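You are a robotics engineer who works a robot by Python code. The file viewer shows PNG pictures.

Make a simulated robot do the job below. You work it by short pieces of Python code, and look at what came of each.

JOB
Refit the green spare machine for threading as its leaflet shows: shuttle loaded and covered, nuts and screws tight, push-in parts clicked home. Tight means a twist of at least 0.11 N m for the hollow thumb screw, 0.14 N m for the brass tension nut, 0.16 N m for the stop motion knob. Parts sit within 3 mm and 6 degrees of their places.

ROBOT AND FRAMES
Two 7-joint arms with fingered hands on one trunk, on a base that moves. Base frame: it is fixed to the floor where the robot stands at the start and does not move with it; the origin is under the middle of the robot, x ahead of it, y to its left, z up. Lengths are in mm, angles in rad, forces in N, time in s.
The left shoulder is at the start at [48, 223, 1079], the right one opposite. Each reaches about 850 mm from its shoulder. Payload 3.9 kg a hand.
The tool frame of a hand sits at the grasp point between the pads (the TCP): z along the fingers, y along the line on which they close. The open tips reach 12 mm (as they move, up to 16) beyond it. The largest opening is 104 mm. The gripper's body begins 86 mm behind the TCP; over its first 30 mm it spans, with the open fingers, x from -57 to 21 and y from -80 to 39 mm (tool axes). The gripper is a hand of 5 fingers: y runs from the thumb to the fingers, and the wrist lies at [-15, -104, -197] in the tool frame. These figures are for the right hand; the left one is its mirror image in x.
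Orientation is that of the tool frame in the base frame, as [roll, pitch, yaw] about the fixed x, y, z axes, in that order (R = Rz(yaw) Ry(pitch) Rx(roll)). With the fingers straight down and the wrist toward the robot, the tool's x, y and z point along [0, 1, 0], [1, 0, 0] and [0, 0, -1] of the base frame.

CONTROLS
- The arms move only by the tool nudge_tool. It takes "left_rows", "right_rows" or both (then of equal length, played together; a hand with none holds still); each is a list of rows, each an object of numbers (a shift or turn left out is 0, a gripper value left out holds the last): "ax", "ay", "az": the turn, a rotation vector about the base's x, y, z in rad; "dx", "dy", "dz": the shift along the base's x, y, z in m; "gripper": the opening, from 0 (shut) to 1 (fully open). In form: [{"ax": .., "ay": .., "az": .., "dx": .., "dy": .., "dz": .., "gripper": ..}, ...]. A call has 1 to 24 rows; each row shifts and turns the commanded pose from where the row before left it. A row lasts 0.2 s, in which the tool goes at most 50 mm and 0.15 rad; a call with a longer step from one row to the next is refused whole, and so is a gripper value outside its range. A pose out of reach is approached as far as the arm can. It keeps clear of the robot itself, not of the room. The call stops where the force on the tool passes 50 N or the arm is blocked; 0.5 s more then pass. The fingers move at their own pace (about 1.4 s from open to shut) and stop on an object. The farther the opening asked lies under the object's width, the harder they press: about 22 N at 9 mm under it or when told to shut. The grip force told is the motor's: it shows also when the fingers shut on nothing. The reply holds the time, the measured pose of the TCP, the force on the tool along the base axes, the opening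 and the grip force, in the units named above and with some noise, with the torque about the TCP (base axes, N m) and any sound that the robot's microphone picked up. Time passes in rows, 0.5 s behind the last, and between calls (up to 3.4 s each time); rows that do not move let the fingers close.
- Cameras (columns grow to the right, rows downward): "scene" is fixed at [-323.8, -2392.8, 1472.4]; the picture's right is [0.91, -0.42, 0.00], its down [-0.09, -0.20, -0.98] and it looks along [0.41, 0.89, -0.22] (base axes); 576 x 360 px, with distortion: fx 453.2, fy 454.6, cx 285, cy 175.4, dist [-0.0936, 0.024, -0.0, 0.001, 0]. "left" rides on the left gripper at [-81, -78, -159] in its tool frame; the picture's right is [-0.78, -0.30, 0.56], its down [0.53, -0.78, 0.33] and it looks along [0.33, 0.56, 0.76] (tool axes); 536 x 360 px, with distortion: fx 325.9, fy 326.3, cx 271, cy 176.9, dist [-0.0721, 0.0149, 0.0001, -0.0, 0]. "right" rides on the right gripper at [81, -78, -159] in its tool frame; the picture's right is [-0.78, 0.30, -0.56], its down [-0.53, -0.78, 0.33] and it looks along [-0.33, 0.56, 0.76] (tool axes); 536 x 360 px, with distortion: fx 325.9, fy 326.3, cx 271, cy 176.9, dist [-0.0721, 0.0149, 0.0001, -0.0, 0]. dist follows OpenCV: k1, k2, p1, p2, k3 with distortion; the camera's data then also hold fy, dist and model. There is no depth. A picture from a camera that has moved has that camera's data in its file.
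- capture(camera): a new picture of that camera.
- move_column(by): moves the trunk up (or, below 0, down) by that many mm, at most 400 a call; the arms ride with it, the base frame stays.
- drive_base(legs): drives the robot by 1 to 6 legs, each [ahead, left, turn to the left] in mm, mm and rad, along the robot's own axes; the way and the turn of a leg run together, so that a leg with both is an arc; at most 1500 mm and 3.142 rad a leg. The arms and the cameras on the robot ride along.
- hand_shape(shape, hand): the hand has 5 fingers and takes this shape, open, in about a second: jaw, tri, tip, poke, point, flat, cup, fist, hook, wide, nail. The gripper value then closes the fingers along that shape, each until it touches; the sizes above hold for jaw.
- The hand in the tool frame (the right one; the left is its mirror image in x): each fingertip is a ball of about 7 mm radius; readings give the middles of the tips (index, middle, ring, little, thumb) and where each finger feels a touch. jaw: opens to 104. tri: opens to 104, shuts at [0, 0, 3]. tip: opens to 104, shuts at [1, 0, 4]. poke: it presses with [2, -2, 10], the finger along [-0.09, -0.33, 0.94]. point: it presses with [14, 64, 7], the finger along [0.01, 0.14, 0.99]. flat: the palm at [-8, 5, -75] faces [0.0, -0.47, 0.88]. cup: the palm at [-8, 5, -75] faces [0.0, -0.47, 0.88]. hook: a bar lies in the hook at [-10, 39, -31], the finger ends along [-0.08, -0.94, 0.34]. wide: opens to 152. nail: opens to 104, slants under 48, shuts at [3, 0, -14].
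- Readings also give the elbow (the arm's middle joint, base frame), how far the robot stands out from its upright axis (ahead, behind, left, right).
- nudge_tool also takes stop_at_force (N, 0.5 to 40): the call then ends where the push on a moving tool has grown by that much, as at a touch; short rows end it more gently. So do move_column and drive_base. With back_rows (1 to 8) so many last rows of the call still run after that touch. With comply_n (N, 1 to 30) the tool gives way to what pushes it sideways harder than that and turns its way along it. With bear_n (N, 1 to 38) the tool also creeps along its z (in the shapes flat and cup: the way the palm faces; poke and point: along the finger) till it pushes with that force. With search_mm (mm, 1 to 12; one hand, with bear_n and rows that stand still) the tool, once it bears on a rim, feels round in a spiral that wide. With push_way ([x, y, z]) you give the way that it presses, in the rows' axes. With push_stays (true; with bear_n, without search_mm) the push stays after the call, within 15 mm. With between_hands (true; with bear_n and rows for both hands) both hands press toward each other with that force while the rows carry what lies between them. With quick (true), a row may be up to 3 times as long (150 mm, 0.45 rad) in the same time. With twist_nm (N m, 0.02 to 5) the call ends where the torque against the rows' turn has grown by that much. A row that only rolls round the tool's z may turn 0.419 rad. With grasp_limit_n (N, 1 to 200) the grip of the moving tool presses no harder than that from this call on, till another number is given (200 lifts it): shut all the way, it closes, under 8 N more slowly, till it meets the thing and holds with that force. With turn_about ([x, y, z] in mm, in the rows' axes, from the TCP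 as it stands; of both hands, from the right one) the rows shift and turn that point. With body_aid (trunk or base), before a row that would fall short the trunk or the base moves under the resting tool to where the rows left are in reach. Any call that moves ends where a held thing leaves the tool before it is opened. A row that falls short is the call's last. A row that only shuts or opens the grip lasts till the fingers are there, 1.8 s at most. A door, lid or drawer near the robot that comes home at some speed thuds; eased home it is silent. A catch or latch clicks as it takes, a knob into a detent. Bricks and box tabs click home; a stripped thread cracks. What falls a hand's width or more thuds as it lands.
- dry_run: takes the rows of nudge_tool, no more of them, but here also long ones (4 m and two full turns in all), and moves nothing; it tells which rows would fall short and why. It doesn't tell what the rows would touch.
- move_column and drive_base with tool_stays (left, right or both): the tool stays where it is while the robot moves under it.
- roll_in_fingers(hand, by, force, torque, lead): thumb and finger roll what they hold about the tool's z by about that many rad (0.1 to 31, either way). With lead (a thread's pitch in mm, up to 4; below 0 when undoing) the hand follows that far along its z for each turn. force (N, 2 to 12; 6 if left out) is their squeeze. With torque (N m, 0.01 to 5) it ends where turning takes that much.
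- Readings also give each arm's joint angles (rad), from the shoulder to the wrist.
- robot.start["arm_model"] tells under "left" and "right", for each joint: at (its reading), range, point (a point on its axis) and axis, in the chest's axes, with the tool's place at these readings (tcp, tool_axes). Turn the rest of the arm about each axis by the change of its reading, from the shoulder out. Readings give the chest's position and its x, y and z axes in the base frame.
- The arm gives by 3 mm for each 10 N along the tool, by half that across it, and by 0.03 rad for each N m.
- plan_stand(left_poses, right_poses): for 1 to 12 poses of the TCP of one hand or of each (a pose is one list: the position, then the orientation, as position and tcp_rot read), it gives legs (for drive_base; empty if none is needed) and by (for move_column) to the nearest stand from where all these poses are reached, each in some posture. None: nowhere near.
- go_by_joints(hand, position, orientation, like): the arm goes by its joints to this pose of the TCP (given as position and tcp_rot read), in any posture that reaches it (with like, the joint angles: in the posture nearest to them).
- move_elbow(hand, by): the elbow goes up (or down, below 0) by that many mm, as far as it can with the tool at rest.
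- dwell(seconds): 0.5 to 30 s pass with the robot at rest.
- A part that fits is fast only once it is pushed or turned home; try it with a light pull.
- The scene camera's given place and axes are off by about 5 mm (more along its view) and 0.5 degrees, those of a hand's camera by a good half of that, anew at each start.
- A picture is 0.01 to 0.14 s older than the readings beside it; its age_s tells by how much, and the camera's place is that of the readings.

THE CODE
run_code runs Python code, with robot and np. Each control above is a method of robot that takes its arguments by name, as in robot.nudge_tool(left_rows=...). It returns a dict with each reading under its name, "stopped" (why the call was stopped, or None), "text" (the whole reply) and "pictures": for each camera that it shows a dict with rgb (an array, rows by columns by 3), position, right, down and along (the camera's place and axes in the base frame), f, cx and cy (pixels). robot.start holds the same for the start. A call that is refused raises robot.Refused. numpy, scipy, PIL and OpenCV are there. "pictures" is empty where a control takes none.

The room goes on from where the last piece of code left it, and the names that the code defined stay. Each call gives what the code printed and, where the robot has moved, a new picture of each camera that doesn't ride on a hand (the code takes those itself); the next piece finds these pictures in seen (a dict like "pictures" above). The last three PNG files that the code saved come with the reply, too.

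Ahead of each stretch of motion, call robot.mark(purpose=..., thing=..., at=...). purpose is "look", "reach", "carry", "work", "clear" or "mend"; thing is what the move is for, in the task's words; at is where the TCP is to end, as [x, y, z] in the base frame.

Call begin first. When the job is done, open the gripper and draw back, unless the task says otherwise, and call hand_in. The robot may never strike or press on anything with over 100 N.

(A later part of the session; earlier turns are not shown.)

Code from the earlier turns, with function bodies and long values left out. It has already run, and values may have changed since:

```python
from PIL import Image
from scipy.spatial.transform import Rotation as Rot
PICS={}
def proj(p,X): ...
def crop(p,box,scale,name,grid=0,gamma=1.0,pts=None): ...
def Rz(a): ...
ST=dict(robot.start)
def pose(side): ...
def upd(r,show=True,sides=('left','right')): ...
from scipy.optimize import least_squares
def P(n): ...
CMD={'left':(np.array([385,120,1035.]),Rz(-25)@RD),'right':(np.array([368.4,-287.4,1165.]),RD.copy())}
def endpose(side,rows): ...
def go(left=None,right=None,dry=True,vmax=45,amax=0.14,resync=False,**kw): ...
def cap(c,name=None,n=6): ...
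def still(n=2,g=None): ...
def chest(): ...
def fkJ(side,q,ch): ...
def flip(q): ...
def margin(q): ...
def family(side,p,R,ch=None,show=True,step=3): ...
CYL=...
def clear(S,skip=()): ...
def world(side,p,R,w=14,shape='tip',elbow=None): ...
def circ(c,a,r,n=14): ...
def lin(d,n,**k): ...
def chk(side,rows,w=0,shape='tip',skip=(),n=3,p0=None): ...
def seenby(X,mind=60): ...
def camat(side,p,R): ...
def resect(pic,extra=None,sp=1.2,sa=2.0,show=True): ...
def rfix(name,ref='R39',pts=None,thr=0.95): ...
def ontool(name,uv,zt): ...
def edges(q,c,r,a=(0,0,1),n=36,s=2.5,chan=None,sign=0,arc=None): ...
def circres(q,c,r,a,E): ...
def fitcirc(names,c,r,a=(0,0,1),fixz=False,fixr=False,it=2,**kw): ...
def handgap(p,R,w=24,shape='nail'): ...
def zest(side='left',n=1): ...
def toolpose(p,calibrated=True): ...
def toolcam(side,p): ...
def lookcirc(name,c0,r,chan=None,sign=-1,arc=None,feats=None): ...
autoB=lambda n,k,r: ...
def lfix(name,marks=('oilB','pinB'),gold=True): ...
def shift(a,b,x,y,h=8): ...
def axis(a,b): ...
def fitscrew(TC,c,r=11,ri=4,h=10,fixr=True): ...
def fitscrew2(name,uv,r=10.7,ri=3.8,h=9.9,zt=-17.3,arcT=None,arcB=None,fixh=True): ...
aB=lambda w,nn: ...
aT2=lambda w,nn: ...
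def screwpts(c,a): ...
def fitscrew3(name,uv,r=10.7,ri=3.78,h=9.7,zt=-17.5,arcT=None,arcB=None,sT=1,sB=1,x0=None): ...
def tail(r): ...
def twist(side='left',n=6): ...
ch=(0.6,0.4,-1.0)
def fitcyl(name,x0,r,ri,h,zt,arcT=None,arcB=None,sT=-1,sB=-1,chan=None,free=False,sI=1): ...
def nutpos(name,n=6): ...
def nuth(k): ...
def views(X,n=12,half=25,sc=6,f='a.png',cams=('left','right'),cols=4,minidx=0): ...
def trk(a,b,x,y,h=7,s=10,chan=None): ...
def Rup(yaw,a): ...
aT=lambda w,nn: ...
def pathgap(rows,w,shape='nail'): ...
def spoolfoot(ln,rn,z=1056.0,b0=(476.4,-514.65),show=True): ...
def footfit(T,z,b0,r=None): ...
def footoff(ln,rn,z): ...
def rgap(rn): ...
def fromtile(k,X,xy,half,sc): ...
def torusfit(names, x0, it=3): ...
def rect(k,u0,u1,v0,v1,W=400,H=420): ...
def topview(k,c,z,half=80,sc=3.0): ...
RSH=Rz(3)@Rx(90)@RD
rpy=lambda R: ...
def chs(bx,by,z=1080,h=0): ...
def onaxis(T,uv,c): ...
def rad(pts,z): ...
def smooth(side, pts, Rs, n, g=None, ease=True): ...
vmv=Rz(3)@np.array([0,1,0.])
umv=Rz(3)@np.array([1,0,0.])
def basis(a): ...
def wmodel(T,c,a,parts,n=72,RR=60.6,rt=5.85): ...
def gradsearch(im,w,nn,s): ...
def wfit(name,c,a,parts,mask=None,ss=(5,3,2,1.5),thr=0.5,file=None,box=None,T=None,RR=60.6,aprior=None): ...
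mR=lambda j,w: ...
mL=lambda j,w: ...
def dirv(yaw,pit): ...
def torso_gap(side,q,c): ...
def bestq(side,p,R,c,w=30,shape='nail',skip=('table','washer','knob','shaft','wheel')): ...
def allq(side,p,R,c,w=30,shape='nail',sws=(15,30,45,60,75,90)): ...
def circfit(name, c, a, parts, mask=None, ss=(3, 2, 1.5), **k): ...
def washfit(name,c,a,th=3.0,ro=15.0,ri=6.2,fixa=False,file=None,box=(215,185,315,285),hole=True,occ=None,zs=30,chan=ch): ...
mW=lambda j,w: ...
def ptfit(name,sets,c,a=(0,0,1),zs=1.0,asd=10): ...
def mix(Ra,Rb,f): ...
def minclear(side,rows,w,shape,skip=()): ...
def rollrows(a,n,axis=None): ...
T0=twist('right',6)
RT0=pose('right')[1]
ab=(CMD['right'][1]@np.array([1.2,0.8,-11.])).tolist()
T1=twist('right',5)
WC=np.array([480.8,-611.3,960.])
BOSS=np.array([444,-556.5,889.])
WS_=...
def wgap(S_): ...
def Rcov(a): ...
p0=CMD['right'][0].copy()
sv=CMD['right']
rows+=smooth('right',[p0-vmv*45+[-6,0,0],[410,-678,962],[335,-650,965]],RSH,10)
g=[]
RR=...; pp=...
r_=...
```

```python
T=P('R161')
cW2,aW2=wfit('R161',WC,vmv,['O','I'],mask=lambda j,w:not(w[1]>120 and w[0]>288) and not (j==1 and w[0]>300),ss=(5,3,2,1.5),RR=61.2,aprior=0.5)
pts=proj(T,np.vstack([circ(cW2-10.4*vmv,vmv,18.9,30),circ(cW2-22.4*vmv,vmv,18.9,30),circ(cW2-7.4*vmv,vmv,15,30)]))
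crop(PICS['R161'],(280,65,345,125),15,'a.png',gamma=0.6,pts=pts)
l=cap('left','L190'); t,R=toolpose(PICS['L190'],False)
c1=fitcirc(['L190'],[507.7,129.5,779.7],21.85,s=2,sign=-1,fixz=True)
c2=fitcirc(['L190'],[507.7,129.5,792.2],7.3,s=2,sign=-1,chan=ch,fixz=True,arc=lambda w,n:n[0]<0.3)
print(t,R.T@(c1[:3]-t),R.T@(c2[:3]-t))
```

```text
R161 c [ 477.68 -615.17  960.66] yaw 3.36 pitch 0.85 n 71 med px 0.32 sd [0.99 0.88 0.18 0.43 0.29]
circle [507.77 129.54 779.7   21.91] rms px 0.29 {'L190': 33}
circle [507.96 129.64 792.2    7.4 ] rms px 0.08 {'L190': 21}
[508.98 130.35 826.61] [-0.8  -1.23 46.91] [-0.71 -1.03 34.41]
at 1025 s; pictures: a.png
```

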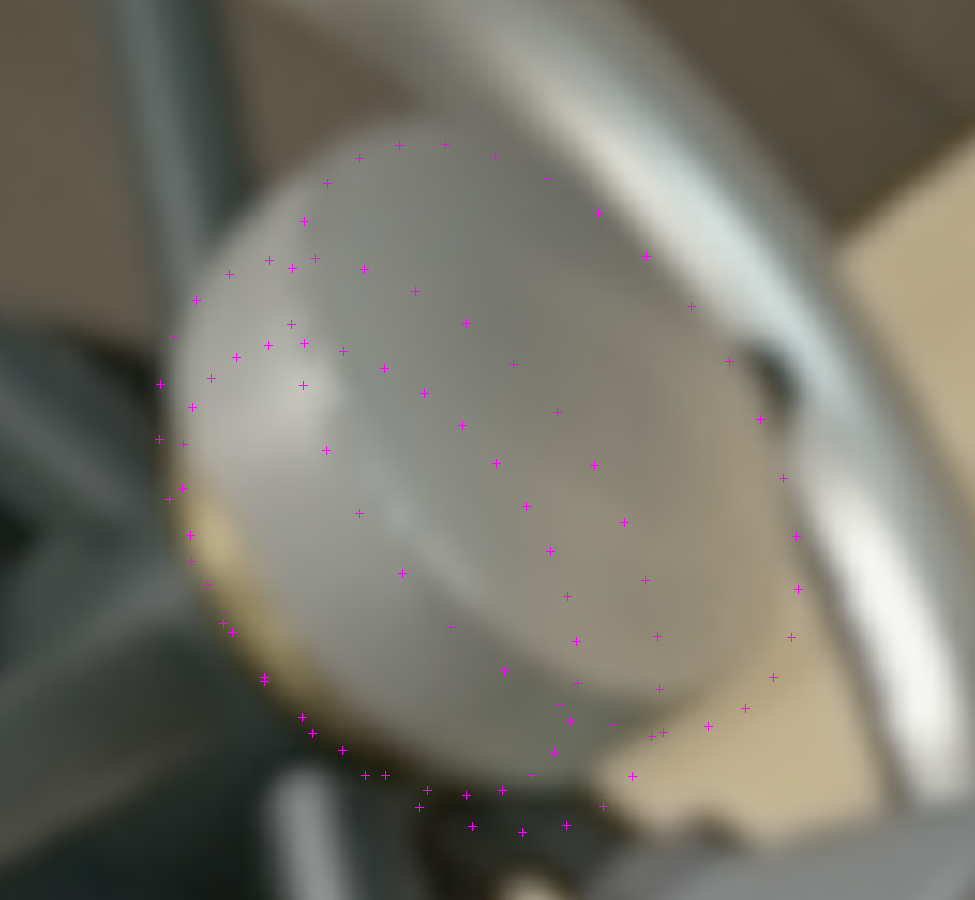

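```python
CYL.pop('cover',None); CYL.pop('coverknob',None)
robot.mark(purpose='reach',thing='round cover',at=[508,132,775.5])
d=R@np.array([2.1,0.1,0])
rows=lin(d+[0,0,-40],4)+lin([0,0,-13],6)
if chk('left',rows,28,'nail',skip=('table',)) and minclear('left',rows,28,'nail',('table',))>6:
    r=go(left=rows,stop_at_force=2.5)
    l=cap('left','L191'); t,R=toolpose(PICS['L191'],False)
    c2=fitcirc(['L191'],[507.9,129.6,792.2],7.35,s=2.5,sign=-1,chan=ch,fixz=True,arc=lambda w,n:n[0]<0.3); print(t,R.T@(c2[:3]-t))
    crop(l,(215,170,345,310),7,'a.png',grid=10,gamma=0.7);
```

```text
10 rows; least clearance [('hold1', (13, 10)), ('hold2', (14, 5)), ('stand2', (63, 10)), ('stand', (67, 10)), ('leaflet', (141, 10))]
every row is in reach
t 1029.1 stopped: None
  left [510.8, 134.4, 771.3] [3.141, 0.001, 1.57] F [-0.5, -0.6, 0.7] T [0.01, 0.01, 0.0] w 28.6 gf 0.1
   tips [-1.7, 20.9, -14.1] [-1.7, -22.0, -15.4] elbow [162.4, 260.8, 1109.6] q [1.201, 1.271, -1.665, 1.714, 0.812, -0.588, 0.885] err [ 0.7  2.3 -0.7]
   > left_touch: [[-6.7, 17.4, -7.5], -, -, -, -]
circle [507.14 128.66 792.2    7.32] rms px 0.07 {'L191': 21}
[509.55 131.73 772.83] [ -3.12  -2.42 -19.36]
at 1029 s; pictures: scene, a.png
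```

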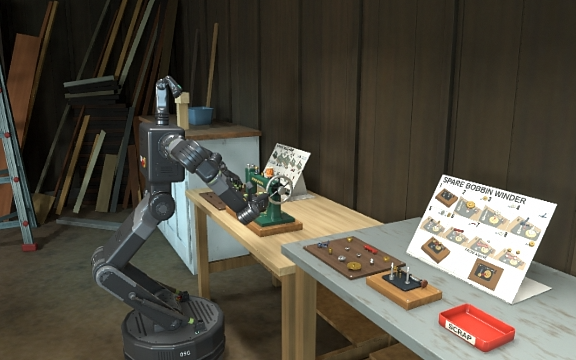

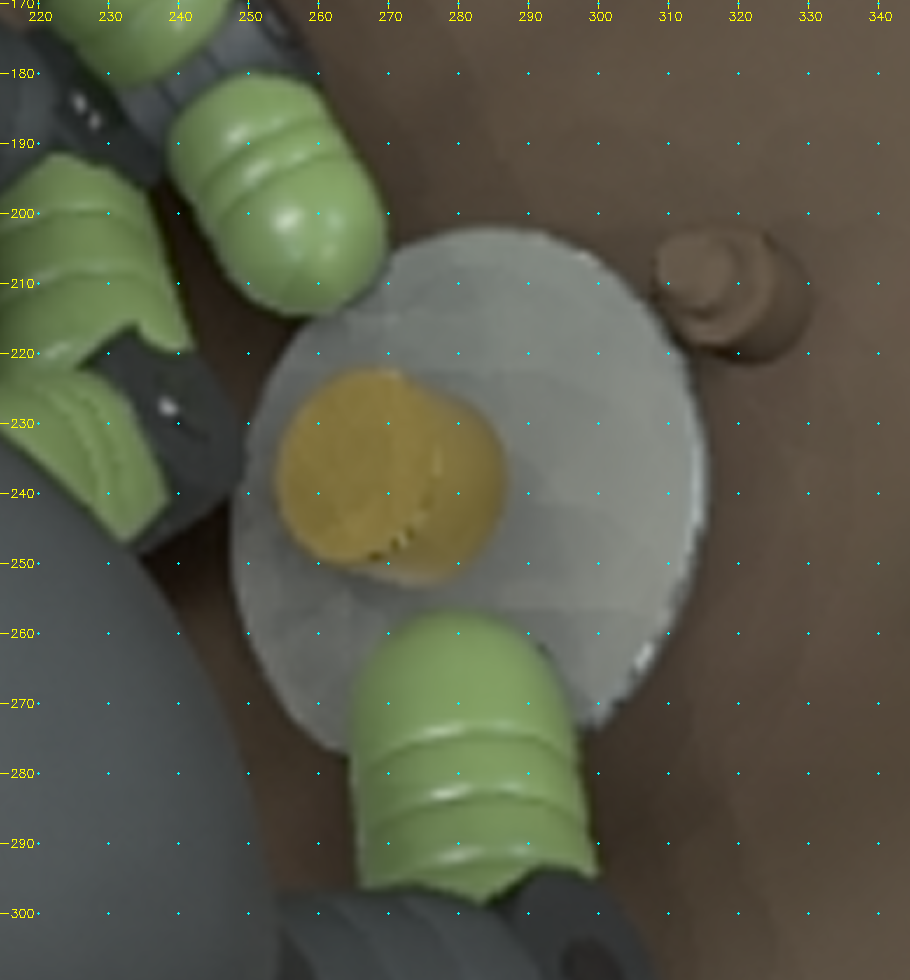

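```python
r=go(left=lin([-1.0,-0.3,0.5],1)+still(3,0.0),grasp_limit_n=10,dry=False)
robot.mark(purpose='carry',thing='round cover',at=[400,-558,889])
r=go(left=lin([0,0,6],2)+lin([0,0,49],5)+still(2))
l=cap('left','L192'); print(r['left_fingertips'])
crop(l,(230,185,335,295),9,'a.png',grid=10,gamma=0.7);
r_=cap('right','R162'); crop(r_,(150,215,230,285),12,'b.png',gamma=0.7);
```

```text
t 1030.8 stopped: None
  left [509.7, 133.9, 771.8] [-3.14, 0.001, 1.571] F [-0.5, -0.2, -0.3] T [-0.01, -0.01, -0.02] w 12.0 gf 9.6
   tips [-3.4, 11.4, -14.1] [-2.7, -13.7, -16.0] elbow [163.7, 263.1, 1107.3] q [1.201, 1.272, -1.665, 1.717, 0.81, -0.588, 0.887] err [ 0.6  2.1 -0.7]
   > left_mean force: [0.13, 0.19, 0.82]
   > left_touch: [[-4.1, 7.0, -14.0], -, -, -, [-3.3, -8.5, -15.9]]
   > right_mean force: [0.02, 0.07, 0.12]
t 1032.7 stopped: None
  left [508.1, 133.9, 826.7] [3.141, 0.001, 1.57] F [0.0, -0.6, -0.3] T [-0.02, -0.02, -0.02] w 9.9 gf 10.1
   tips [-3.4, 11.4, -14.1] [-1.9, -13.0, -14.9] elbow [145.1, 270.6, 1128.5] q [1.288, 1.342, -1.611, 1.81, 0.942, -0.703, 0.775] err [-1.   2.1 -0.8]
   > left_mean force: [-0.22, 0.01, -0.16]
   > left_touch: [[-2.6, 6.4, -14.2], -, -, -, [-1.7, -8.5, -14.8]]
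   > right_mean force: [-0.2, -0.03, -0.11]
[[-3.4, 11.4, -14.1], [8.4, -1.7, -58.5], [25.2, -5.2, -65.3], [37.4, -6.1, -70.9], [-1.9, -13.0, -14.9]]
at 1033 s; pictures: scene, a.png, b.png
```

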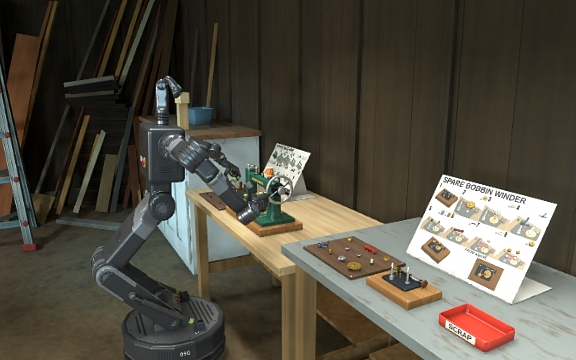

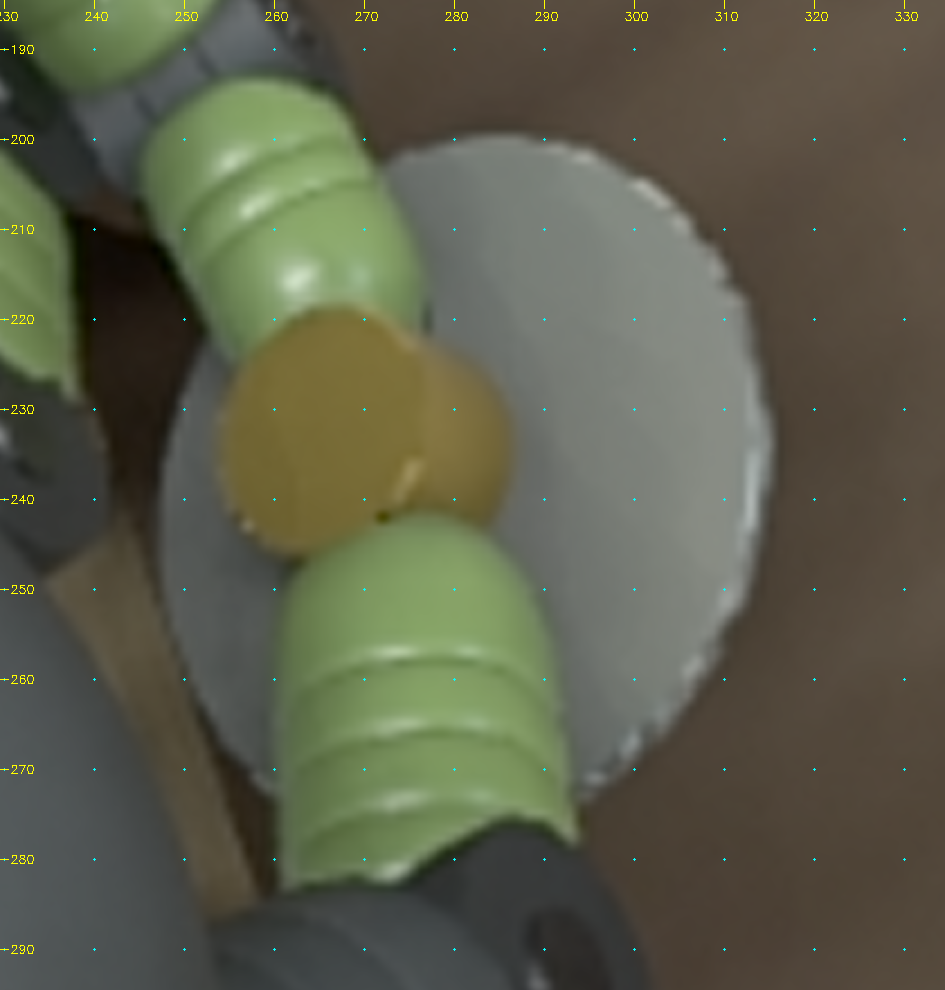

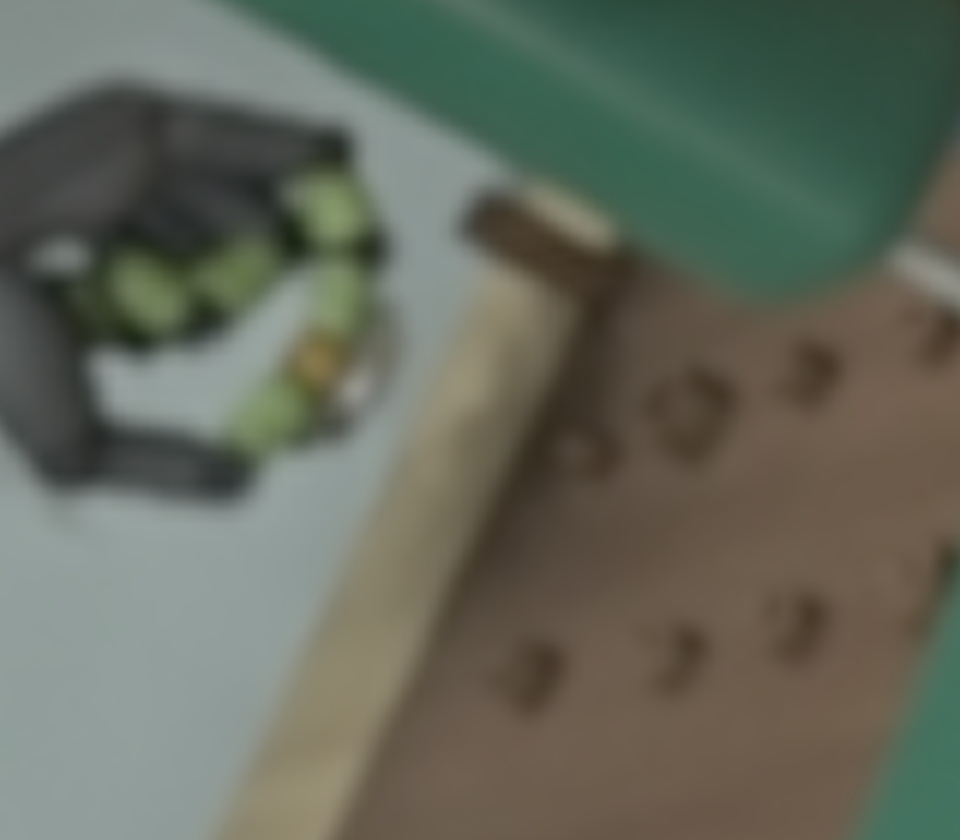

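```python
RCv=Rcov(55); c=chest(); q0=np.array(ST['left_joint angles'])
pmid=np.array([368,-215,905.])
f=family('left',pmid,RCv,c); q1=[x for x in f if x[0]==60][0][1]
vp=[];vR=[]
for t_ in np.linspace(0,1,6)[1:]:
    q=q0+(q1-q0)*t_; p,R,_,Pp=fkJ('left',q,c); vp.append(p); vR.append(R); d=clear(world('left',p,R,12,'nail',Pp[3])); k=min(d,key=d.get); print(round(t_,1),p.round(),R[:,2].round(2),R[:,1].round(2),k,round(d[k]))
vp2=[[490,70,862],[455,-5,885],[420,-80,898],[390,-150,904],pmid]; vR[-1]=RCv
rows=smooth('left',vp2,vR,24)
print(max(np.linalg.norm([r['dx'],r['dy'],r['dz']]) for r in rows),max(np.linalg.norm([r['ax'],r['ay'],r['az']]) for r in rows))
chk('left',rows,12,'nail')
```

```text
sw 0 q [-0.15  0.23 -0.84  2.5  -0.47 -1.24 -1.99] elbow [  2.  18. 839.] m 0.01 fl 0.01
 sw 15 q [ 0.05  0.38 -1.01  2.5  -0.48 -1.35 -1.75] elbow [ 64.  62. 846.] m 0.01 fl 0.01
 sw 30 q [ 0.28  0.48 -1.21  2.5  -0.45 -1.47 -1.52] elbow [130.  92. 868.] m 0.01 fl 0.01
 sw 45 q [ 0.55  0.54 -1.45  2.5  -0.41 -1.58 -1.29] elbow [195. 108. 902.] m 0.01 fl 0.01
 sw 60 q [ 0.83  0.54 -1.7   2.5  -0.34 -1.67 -1.05] elbow [257. 107. 947.] m 0.01 fl 0.01
 sw 75 q [ 1.09  0.48 -1.94  2.5  -0.25 -1.74 -0.8 ] elbow [ 309.   91. 1000.] m 0.01 fl -0.03
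 sw 90 q [ 1.32  0.37 -2.14  2.5  -0.14 -1.79 -0.55] elbow [ 349.   59. 1056.] m 0.01 fl -0.14
 sw 105 q [ 1.52  0.22 -2.31  2.5  -0.02 -1.81 -0.28] elbow [ 374.   14. 1112.] m 0.01 fl -0.26
 sw 120 q [ 1.69  0.05 -2.44  2.5   0.1  -1.8  -0.02] elbow [ 382.  -40. 1165.] m 0.01 fl -0.18
 sw 135 q [ 1.83 -0.14 -2.54  2.5   0.21 -1.76  0.24] elbow [ 372. -100. 1210.] m 0.01 fl -0.07
0.2 [477.  70. 782.] [ 0.05  0.4  -0.92] [ 0.84 -0.51 -0.18] table 13
0.4 [456.   2. 771.] [ 0.36  0.59 -0.73] [ 0.48 -0.78 -0.4 ] table -9
0.6 [437. -78. 790.] [ 0.71  0.5  -0.5 ] [ 0.15 -0.79 -0.59] table -3
0.8 [ 408. -157.  837.] [ 0.93  0.27 -0.25] [ 0.   -0.68 -0.73] wood 20
1.0 [ 368. -215.  905.] [1.   0.05 0.  ] [ 0.03 -0.57 -0.82] bed 59
0.017749900310550567 0.17148025811859266
24 rows; least clearance [('hold1', (38, 1)), ('hold2', (48, 1)), ('bed', (59, 24)), ('wood', (62, 24)), ('table', (65, 1))]
left hand would fall short: row 17, 18, 19, 20, 21, 22, 23, 24 (row 17: joint 4 at its end (1 is at the shoulder); short by 19.0 mm and 0.105 rad; another posture of the arm reaches the last pose; with body_aid the robot looks for a place from which the rows are in reach)
at 1033 s; pictures: scene
```

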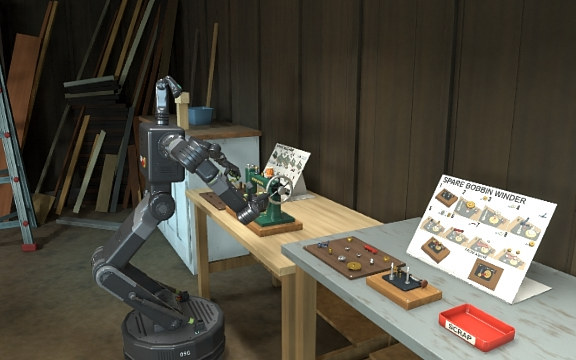

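```python
r=robot.drive_base(legs=[[-78,-188,0.003]]); upd(r); tail(r); print(r['robot x, y, heading'],r['chest position'])
for s in('left','right'): CMD[s]=pose(s)
c=chest(); q0=np.array(ST['left_joint angles'])
pend=BOSS-umv*62
f=family('left',pend,RCv,c); q1=[x for x in f if x[0]==60][0][1]
vp=[];vR=[]
for t_ in np.linspace(0,1,6)[1:]:
    q=q0+(q1-q0)*t_; p,R,_,Pp=fkJ('left',q,c); vp.append(p); vR.append(R); print(round(t_,1),p.round(),R[:,2].round(2),R[:,1].round(2))
vp2=[[410,-140,860],[385,-240,885],[365,-350,895],[360,-460,893],pend]; vR[-1]=RCv
rows=smooth('left',vp2,vR,30)
print(max(np.linalg.norm([r['dx'],r['dy'],r['dz']]) for r in rows),max(np.linalg.norm([r['ax'],r['ay'],r['az']]) for r in rows))
chk('left',rows,12,'nail')
rows24=smooth('left',vp2,vR,24); print(max(np.linalg.norm([r['ax'],r['ay'],r['az']]) for r in rows24)); chk('left',rows24,12,'nail')
```

```text
t 1035.0 stopped: None
  left [428.1, -51.1, 824.9] [-3.14, 0.002, 1.575] F [-0.3, 0.2, -0.5] T [-0.02, 0.01, 0.01] w 9.9 gf 10.4
  right [257.1, -835.4, 964.5] [-1.663, -1.569, 0.152] F [-0.2, 0.2, -0.4] T [0.02, 0.02, -0.01] w 50.3 gf 0.2
left_touch: [[-3.1, 8.3, -14.1], -, -, -, [-2.4, -7.8, -15.2]]
[-48.3, -456.4, -0.004] [-64.7, -455.7, 1158.1]
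 sw 0 q [ 0.18 -0.18 -0.94  1.9  -0.55 -1.21 -1.89] elbow [  27. -305.  841.] m 0.22 fl 0.22
 sw 15 q [ 0.35 -0.07 -1.08  1.9  -0.47 -1.32 -1.69] elbow [  80. -271.  849.] m 0.33 fl 0.19
 sw 30 q [ 0.54  0.01 -1.24  1.9  -0.37 -1.41 -1.48] elbow [ 134. -245.  870.] m 0.42 fl 0.09
 sw 45 q [ 0.74  0.06 -1.41  1.9  -0.26 -1.47 -1.27] elbow [ 185. -230.  905.] m 0.47 fl -0.02
 sw 60 q [ 0.94  0.08 -1.59  1.9  -0.13 -1.52 -1.05] elbow [ 229. -225.  951.] m 0.48 fl -0.15
 sw 75 q [ 1.15  0.06 -1.76  1.9   0.   -1.53 -0.83] elbow [ 264. -231. 1004.] m 0.46 fl -0.28
 sw 90 q [ 1.35  0.   -1.93  1.9   0.13 -1.52 -0.61] elbow [ 287. -249. 1061.] m 0.40 fl -0.15
 sw 105 q [ 1.53 -0.09 -2.09  1.9   0.26 -1.47 -0.39] elbow [ 296. -276. 1118.] m 0.32 fl -0.02
 sw 120 q [ 1.7  -0.2  -2.23  1.9   0.37 -1.41 -0.18] elbow [ 291. -311. 1171.] m 0.20 fl 0.04
 sw 135 q [ 1.86 -0.33 -2.35  1.9   0.47 -1.32  0.02] elbow [ 273. -352. 1217.] m 0.07 fl -0.12
0.2 [ 439. -132.  785.] [ 0.07  0.36 -0.93] [ 0.86 -0.5  -0.13]
0.4 [ 450. -225.  770.] [ 0.35  0.55 -0.76] [ 0.53 -0.79 -0.32]
0.6 [ 450. -335.  782.] [ 0.69  0.5  -0.53] [ 0.2  -0.83 -0.52]
0.8 [ 429. -453.  822.] [ 0.92  0.29 -0.27] [ 0.03 -0.72 -0.7 ]
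1.0 [ 382. -560.  889.] [1.   0.05 0.  ] [ 0.03 -0.57 -0.82]
0.018989075518505222 0.1293029591077332
30 rows; least clearance [('head', (6, 11)), ('arm', (20, 12)), ('nbar', (22, 12)), ('tscrew', (39, 12)), ('wheel', (44, 30))]
every row is in reach
0.16456740250075153
24 rows; least clearance [('head', (4, 9)), ('arm', (19, 10)), ('nbar', (23, 10)), ('tscrew', (40, 10)), ('wheel', (44, 24))]
every row is in reach
at 1035 s; pictures: scene
```

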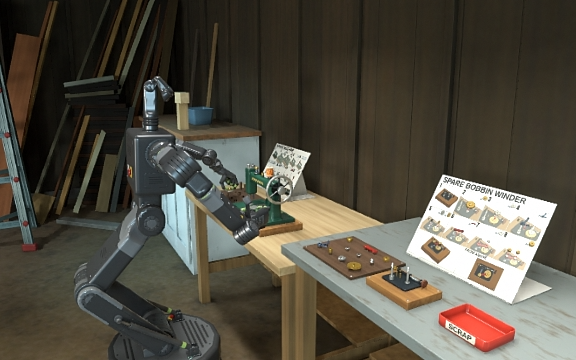

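```python
vp2=[[385,-130,860],[345,-230,882],[330,-340,893],[340,-455,893],pend]
rows=smooth('left',vp2,vR,27)
print(max(np.linalg.norm([r['dx'],r['dy'],r['dz']]) for r in rows),max(np.linalg.norm([r['ax'],r['ay'],r['az']]) for r in rows))
robot.mark(purpose='carry',thing='round cover',at=pend.round().tolist())
if chk('left',rows,12,'nail') and minclear('left',rows,12,'nail')>28 and max(np.linalg.norm([r['ax'],r['ay'],r['az']]) for r in rows)<0.15:
    r=go(left=rows[:22]); l=cap('left','L193')
    if r and not r['stopped']:
        r=go(left=rows[22:]); l2=cap('left','L194')
        crop(l,(0,0,536,360),2,'a.png',gamma=0.8); crop(l2,(0,0,536,360),2,'b.png',gamma=0.8)
        r_=cap('right','R163'); crop(r_,(0,0,536,360),2,'c.png',gamma=0.8)
```

```text
0.022050600500865308 0.15105967501945758
27 rows; least clearance [('head', (44, 10)), ('wheel', (44, 27)), ('bed', (49, 27)), ('wood', (49, 27)), ('arm', (61, 11))]
every row is in reach
at 1035 s; pictures: scene
```

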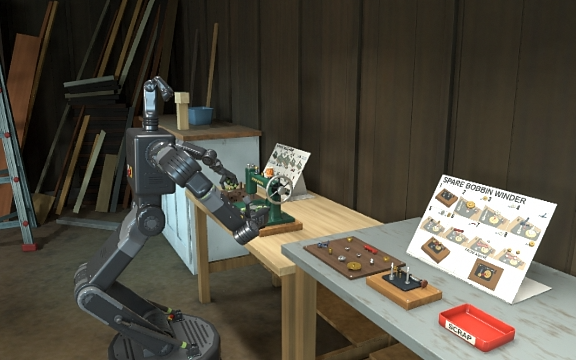

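```python
rows=smooth('left',vp2,vR,28)
if chk('left',rows,12,'nail') and minclear('left',rows,12,'nail')>28 and max(np.linalg.norm([r['ax'],r['ay'],r['az']]) for r in rows)<0.15:
    r=go(left=rows[:23]); l=cap('left','L193')
    if r and not r['stopped']:
        r=go(left=rows[23:]); l2=cap('left','L194')
        crop(l,(0,0,536,360),2,'a.png',gamma=0.8); crop(l2,(0,0,536,360),2,'b.png',gamma=0.8)
        r_=cap('right','R163'); crop(r_,(0,0,536,360),2,'c.png',gamma=0.8)
```

```text
28 rows; least clearance [('wheel', (44, 28)), ('head', (45, 10)), ('bed', (49, 28)), ('wood', (49, 28)), ('arm', (61, 11))]
every row is in reach
t 1040.2 stopped: None
  left [349.6, -482.3, 892.6] [-1.835, -0.712, -1.154] F [0.1, -0.5, -0.6] T [-0.01, 0.0, 0.03] w 9.4 gf 10.2
   tips [-3.0, 10.7, -14.2] [-2.7, -14.1, -14.8] elbow [299.2, -212.1, 1115.1] q [1.515, 0.115, -2.002, 2.166, 0.337, -1.6, -0.213] err [1.23 0.17 0.5 ]
   > left_touch: [[-3.5, 5.8, -13.7], -, -, -, [-1.3, -7.7, -14.9]]
t 1041.8 stopped: None
  left [381.8, -561.3, 890.3] [-1.57, -0.61, -1.524] F [0.8, 0.4, -0.5] T [-0.03, -0.03, -0.02] w 9.8 gf 10.1
   tips [-3.0, 10.7, -14.2] [-2.7, -14.1, -14.8] elbow [293.4, -256.9, 1084.3] q [1.419, -0.021, -1.993, 1.918, 0.175, -1.508, -0.527] err [-0.28 -1.56  1.3 ]
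   > left_touch: [[-2.9, 7.6, -14.0], -, -, -, [-1.9, -8.2, -15.4]]
at 1042 s; pictures: scene, a.png, b.png, c.png
```

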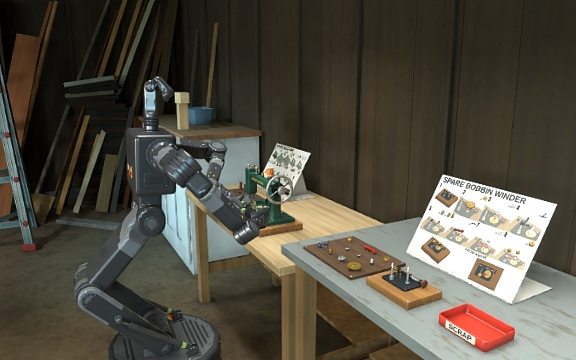

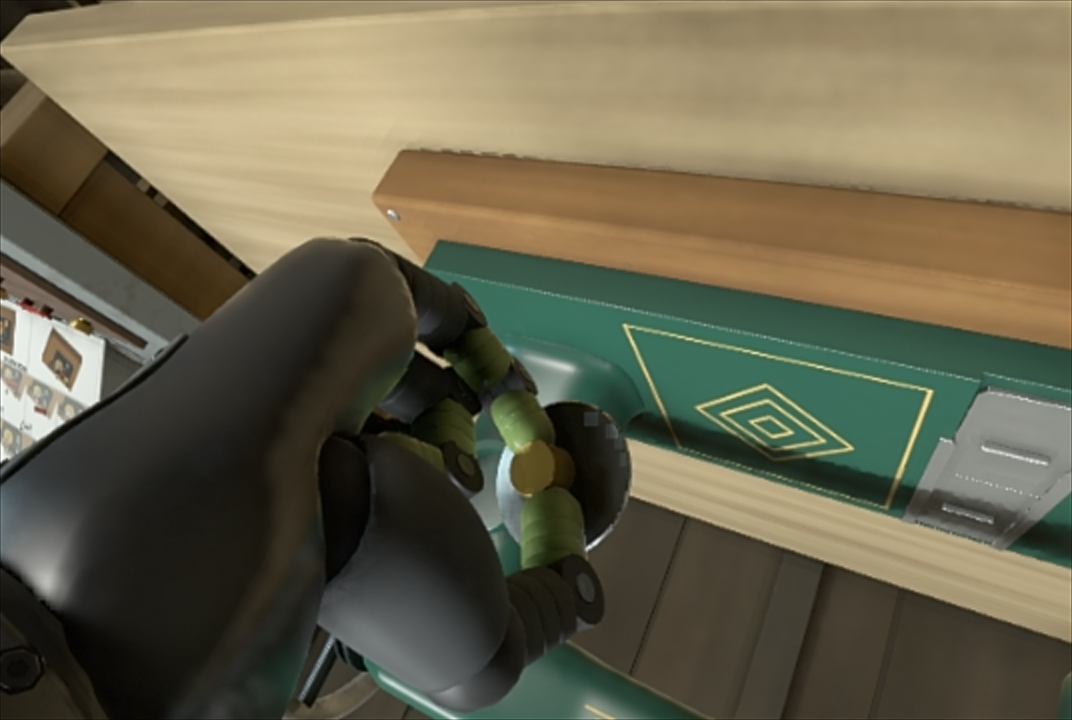

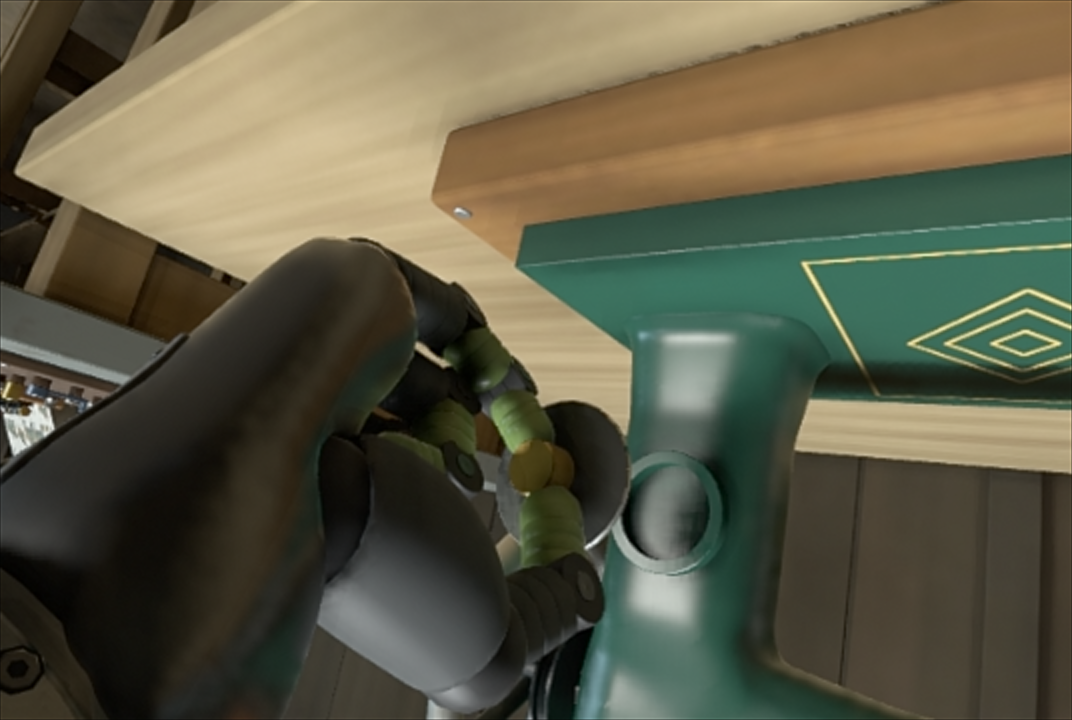

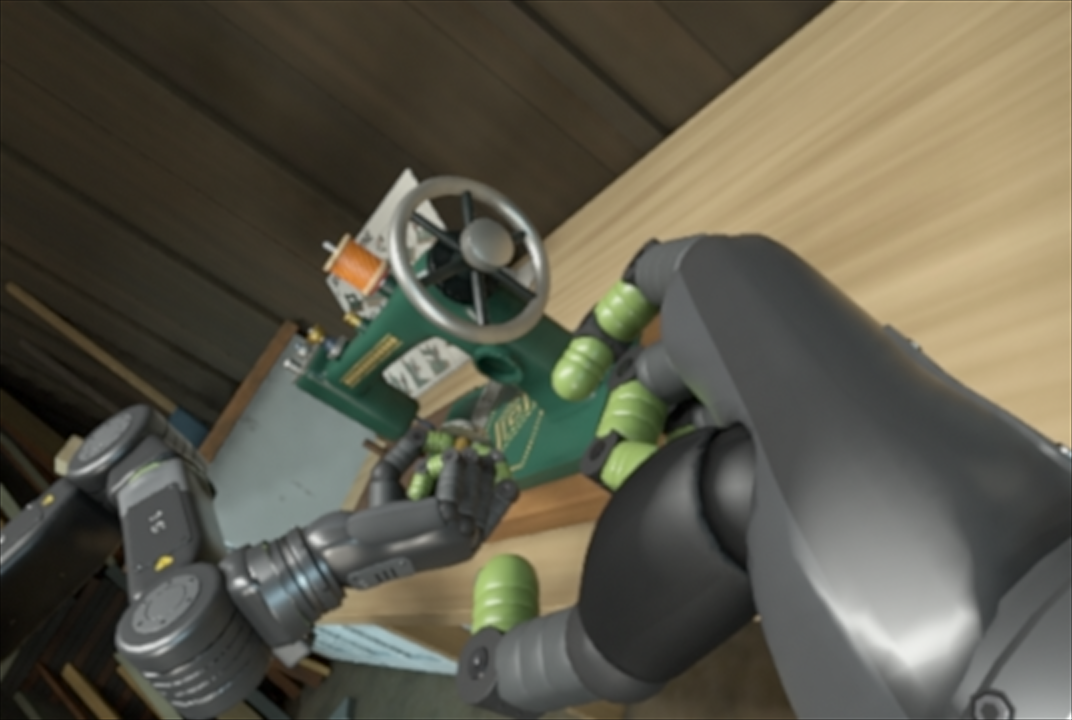

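```python
crop(PICS['L194'],(240,190,375,300),8,'a.png',grid=10,gamma=0.6)
crop(PICS['R163'],(205,160,280,235),12,'b.png',grid=10,gamma=0.6)
A=crop(PICS['R125'],(25,220,105,300),7,None,grid=10,gamma=0.6); B=crop(PICS['R124'],(-10,285,70,365),7,None,grid=10,gamma=0.6)
Image.fromarray(np.hstack([A,B])).save('c.png')
```

```text
at 1042 s; pictures: a.png, b.png, c.png
```

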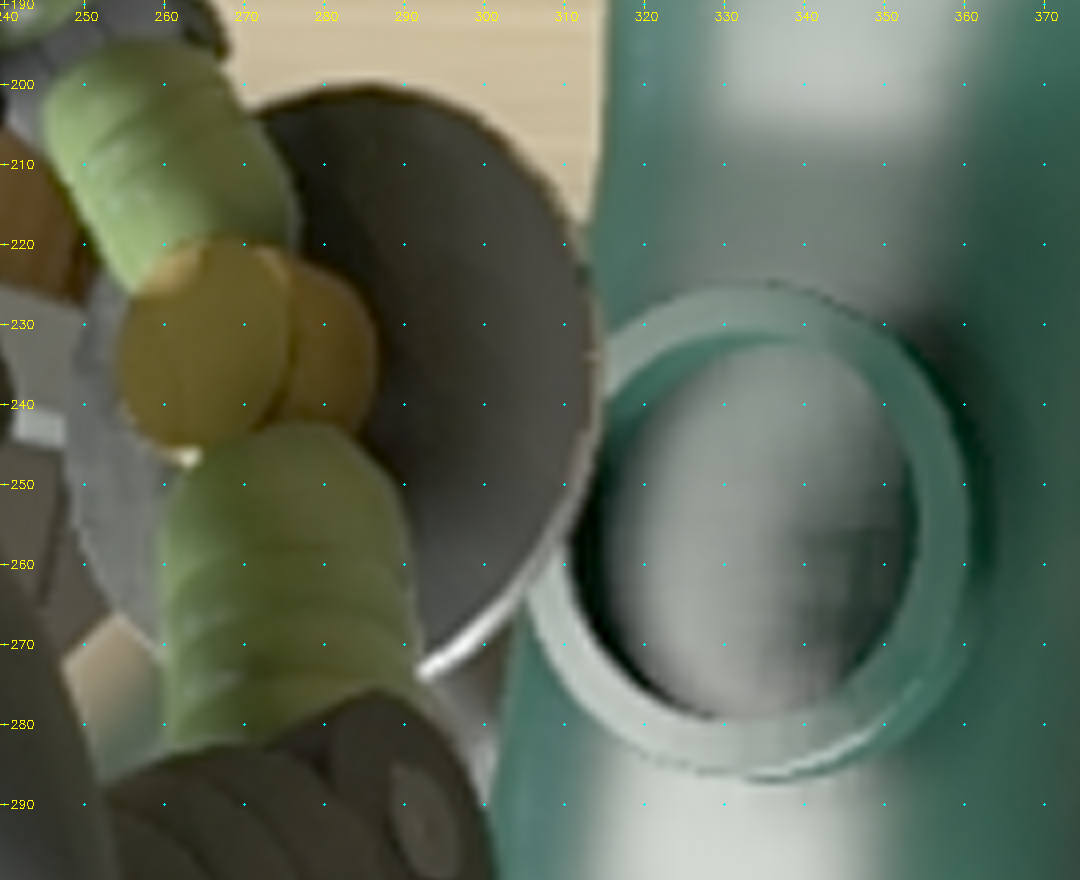

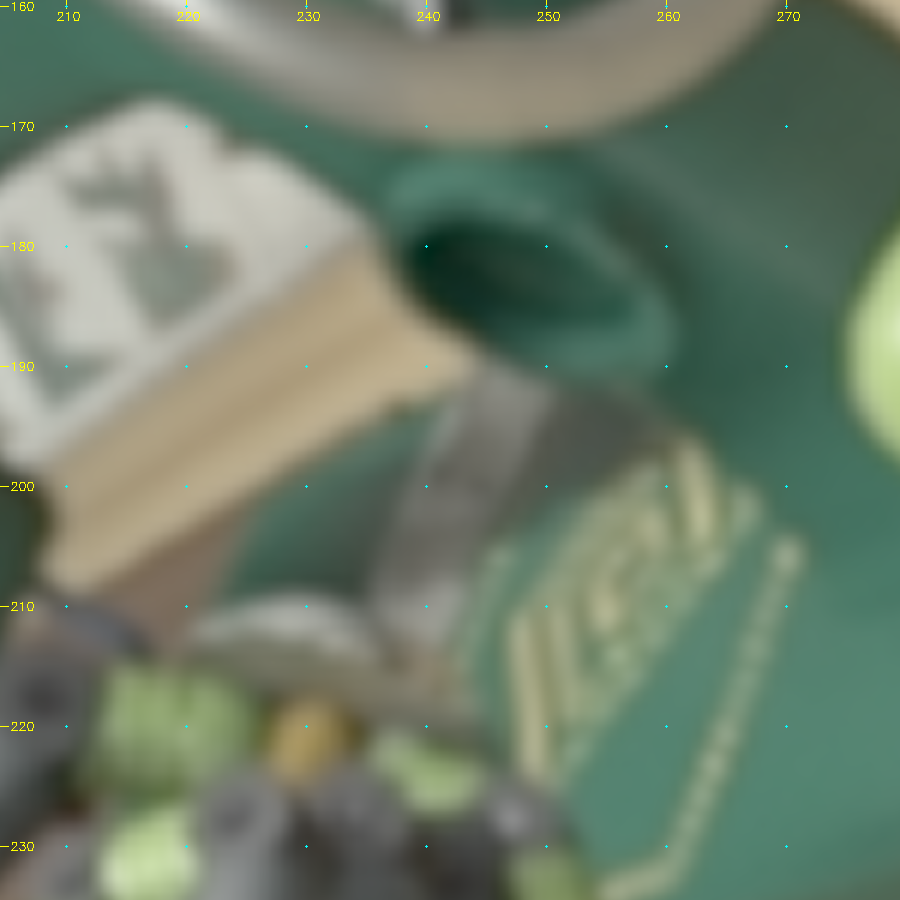

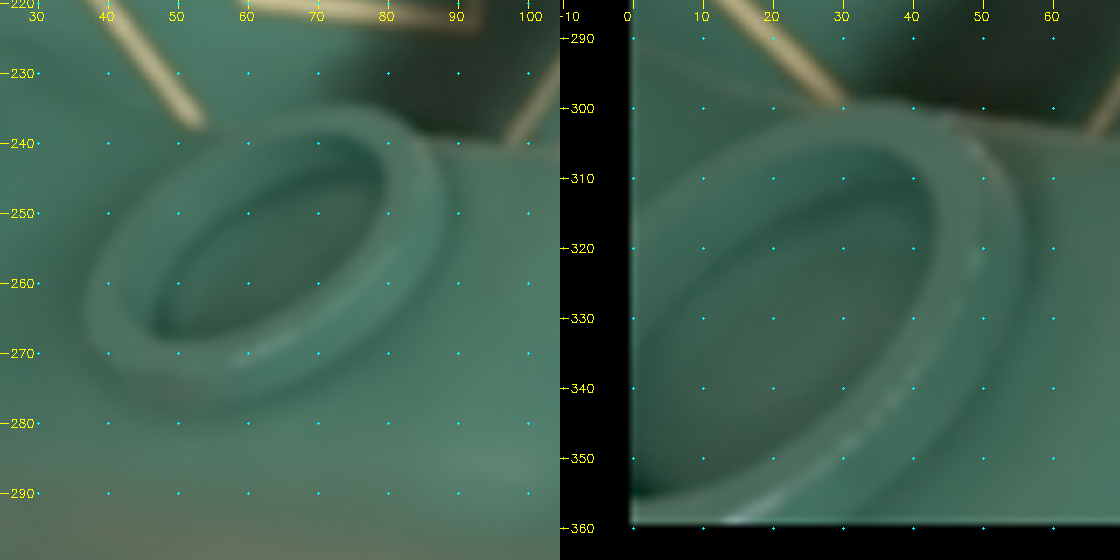

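```python
IN={'L194':[(333,231),(325,232.5),(316,239.5),(310.5,256),(312,266),(318,275),(329,279.5),(340,277.7),(349,270),(354,256),(352.5,243),(346,234.3),(340,231.7)],
    'R125':[(43,262),(47,251),(58,242),(70,238.7),(78,242),(80,248),(76,257),(67,264),(55,268),(46,267.5)],
    'R124':[(30,304.5),(40,307),(43.5,316),(40,329),(30,343),(17,353),(3,356)],
    'R163':[(238.7,181),(243,178.3),(251,180),(257.3,185.5),(253,188.3),(245,187)]}
def fn(x): return np.concatenate([circres(P(k),x[:3],x[3],umv,np.array(E,float)) for k,E in IN.items()])
S_=least_squares(fn,np.r_[BOSS,18.5],loss='soft_l1'); print(S_.x.round(2),np.sqrt((S_.fun**2).mean()))
t,R=toolpose(PICS['L194'],False); print(t,R.T@umv)
tc,Rc_=toolpose(PICS['L194']); print(tc)
OUT=[(332,224.5),(320,228),(305.3,262),(310,275),(320,284),(333,286.3),(349,281),(358,268),(360.5,254),(357,238),(346,227.5)]
for ri in(18,18.3,18.6,19):
    print(ri,end=' '); cb,ab_=ptfit('L194',[(0,ri,IN['L194'])],R.T@(BOSS-t),R.T@umv,zs=50,asd=0.5)
for ro in(22,22.5,23,23.5):
    print(ro,end=' '); cb,ab_=ptfit('L194',[(0,ro,OUT)],R.T@(BOSS-t),R.T@umv,zs=50,asd=0.5)
print('boss from multi-view in tool',R.T@(S_.x[:3]-t))
cc,ac=ptfit('L194',[(0,21.85,[(272,202.8),(285,200),(298,203),(308,213),(313,226),(314,238),(311.5,252),(303,266),(293,272.5),(258,271),(250,258),(247.5,245),(249,229)]),(-12.4,7.35,[(254,235),(258,224),(267,219.5),(274,223.5),(276,232),(273,241),(262,246.3),(256.5,243)])],[-3,-1,-7],zs=2)
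```

```text
[ 444.28 -556.05  888.     17.63] 1.0597187547976354
[ 380.04 -562.91  889.64] [-0. -0.  1.]
[ 380.04 -562.91  889.64]
18 L194 c [-1.48  2.23 70.87] axis [-0.   -0.01  1.  ] rms px 0.37
18.3 L194 c [-0.18  3.49 74.66] axis [-0.   -0.01  1.  ] rms px 0.37
18.6 L194 c [ 1.11  4.75 78.45] axis [-0.   -0.01  1.  ] rms px 0.37
19 L194 c [ 2.84  6.44 83.5 ] axis [-0.   -0.01  1.  ] rms px 0.37
22 L194 c [-4.31 -0.67 62.12] axis [-0. -0.  1.] rms px 0.28
22.5 L194 c [-2.61  0.98 67.09] axis [-0. -0.  1.] rms px 0.28
23 L194 c [-0.91  2.64 72.07] axis [-0. -0.  1.] rms px 0.28
23.5 L194 c [ 0.79  4.29 77.02] axis [-0. -0.  1.] rms px 0.28
boss from multi-view in tool [-3.92 -0.76 64.5 ]
L194 c [-4.05 -1.41 -7.72] axis [-0.01 -0.02  1.  ] rms px 0.52
at 1042 s; pictures: none, as the robot has not moved
```

```python
robot.mark(purpose='work',thing='round cover',at=[448,-557,889])
d=R@np.array([-0.4,0.8,0])
rows=smooth('left',[CMD['left'][0]+d+umv*49],CMD['left'][1],6)
r=go(left=rows)
l=cap('left','L195'); r_=cap('right','R164')
crop(l,(240,190,360,295),9,'a.png',grid=10,gamma=0.6); crop(r_,(205,160,280,235),12,'b.png',grid=10,gamma=0.6);
print(wgap(world('left',*CMD['left'],10,'nail')))
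```

```text
t 1043.8 stopped: None
  left [429.3, -558.4, 888.8] [-1.571, -0.61, -1.522] F [-0.7, -0.3, -0.1] T [-0.02, 0.01, -0.03] w 9.8 gf 9.7
   tips [-3.0, 10.7, -14.2] [-2.7, -14.1, -14.8] elbow [296.2, -240.3, 1092.0] q [1.442, 0.024, -1.977, 1.812, 0.187, -1.356, -0.569] err [-1.72 -1.09  0.68]
   > left_touch: [[-2.7, 7.6, -14.3], -, -, -, [-2.3, -8.0, -14.6]]
27.496629832593644
at 1044 s; pictures: scene, a.png, b.png
```

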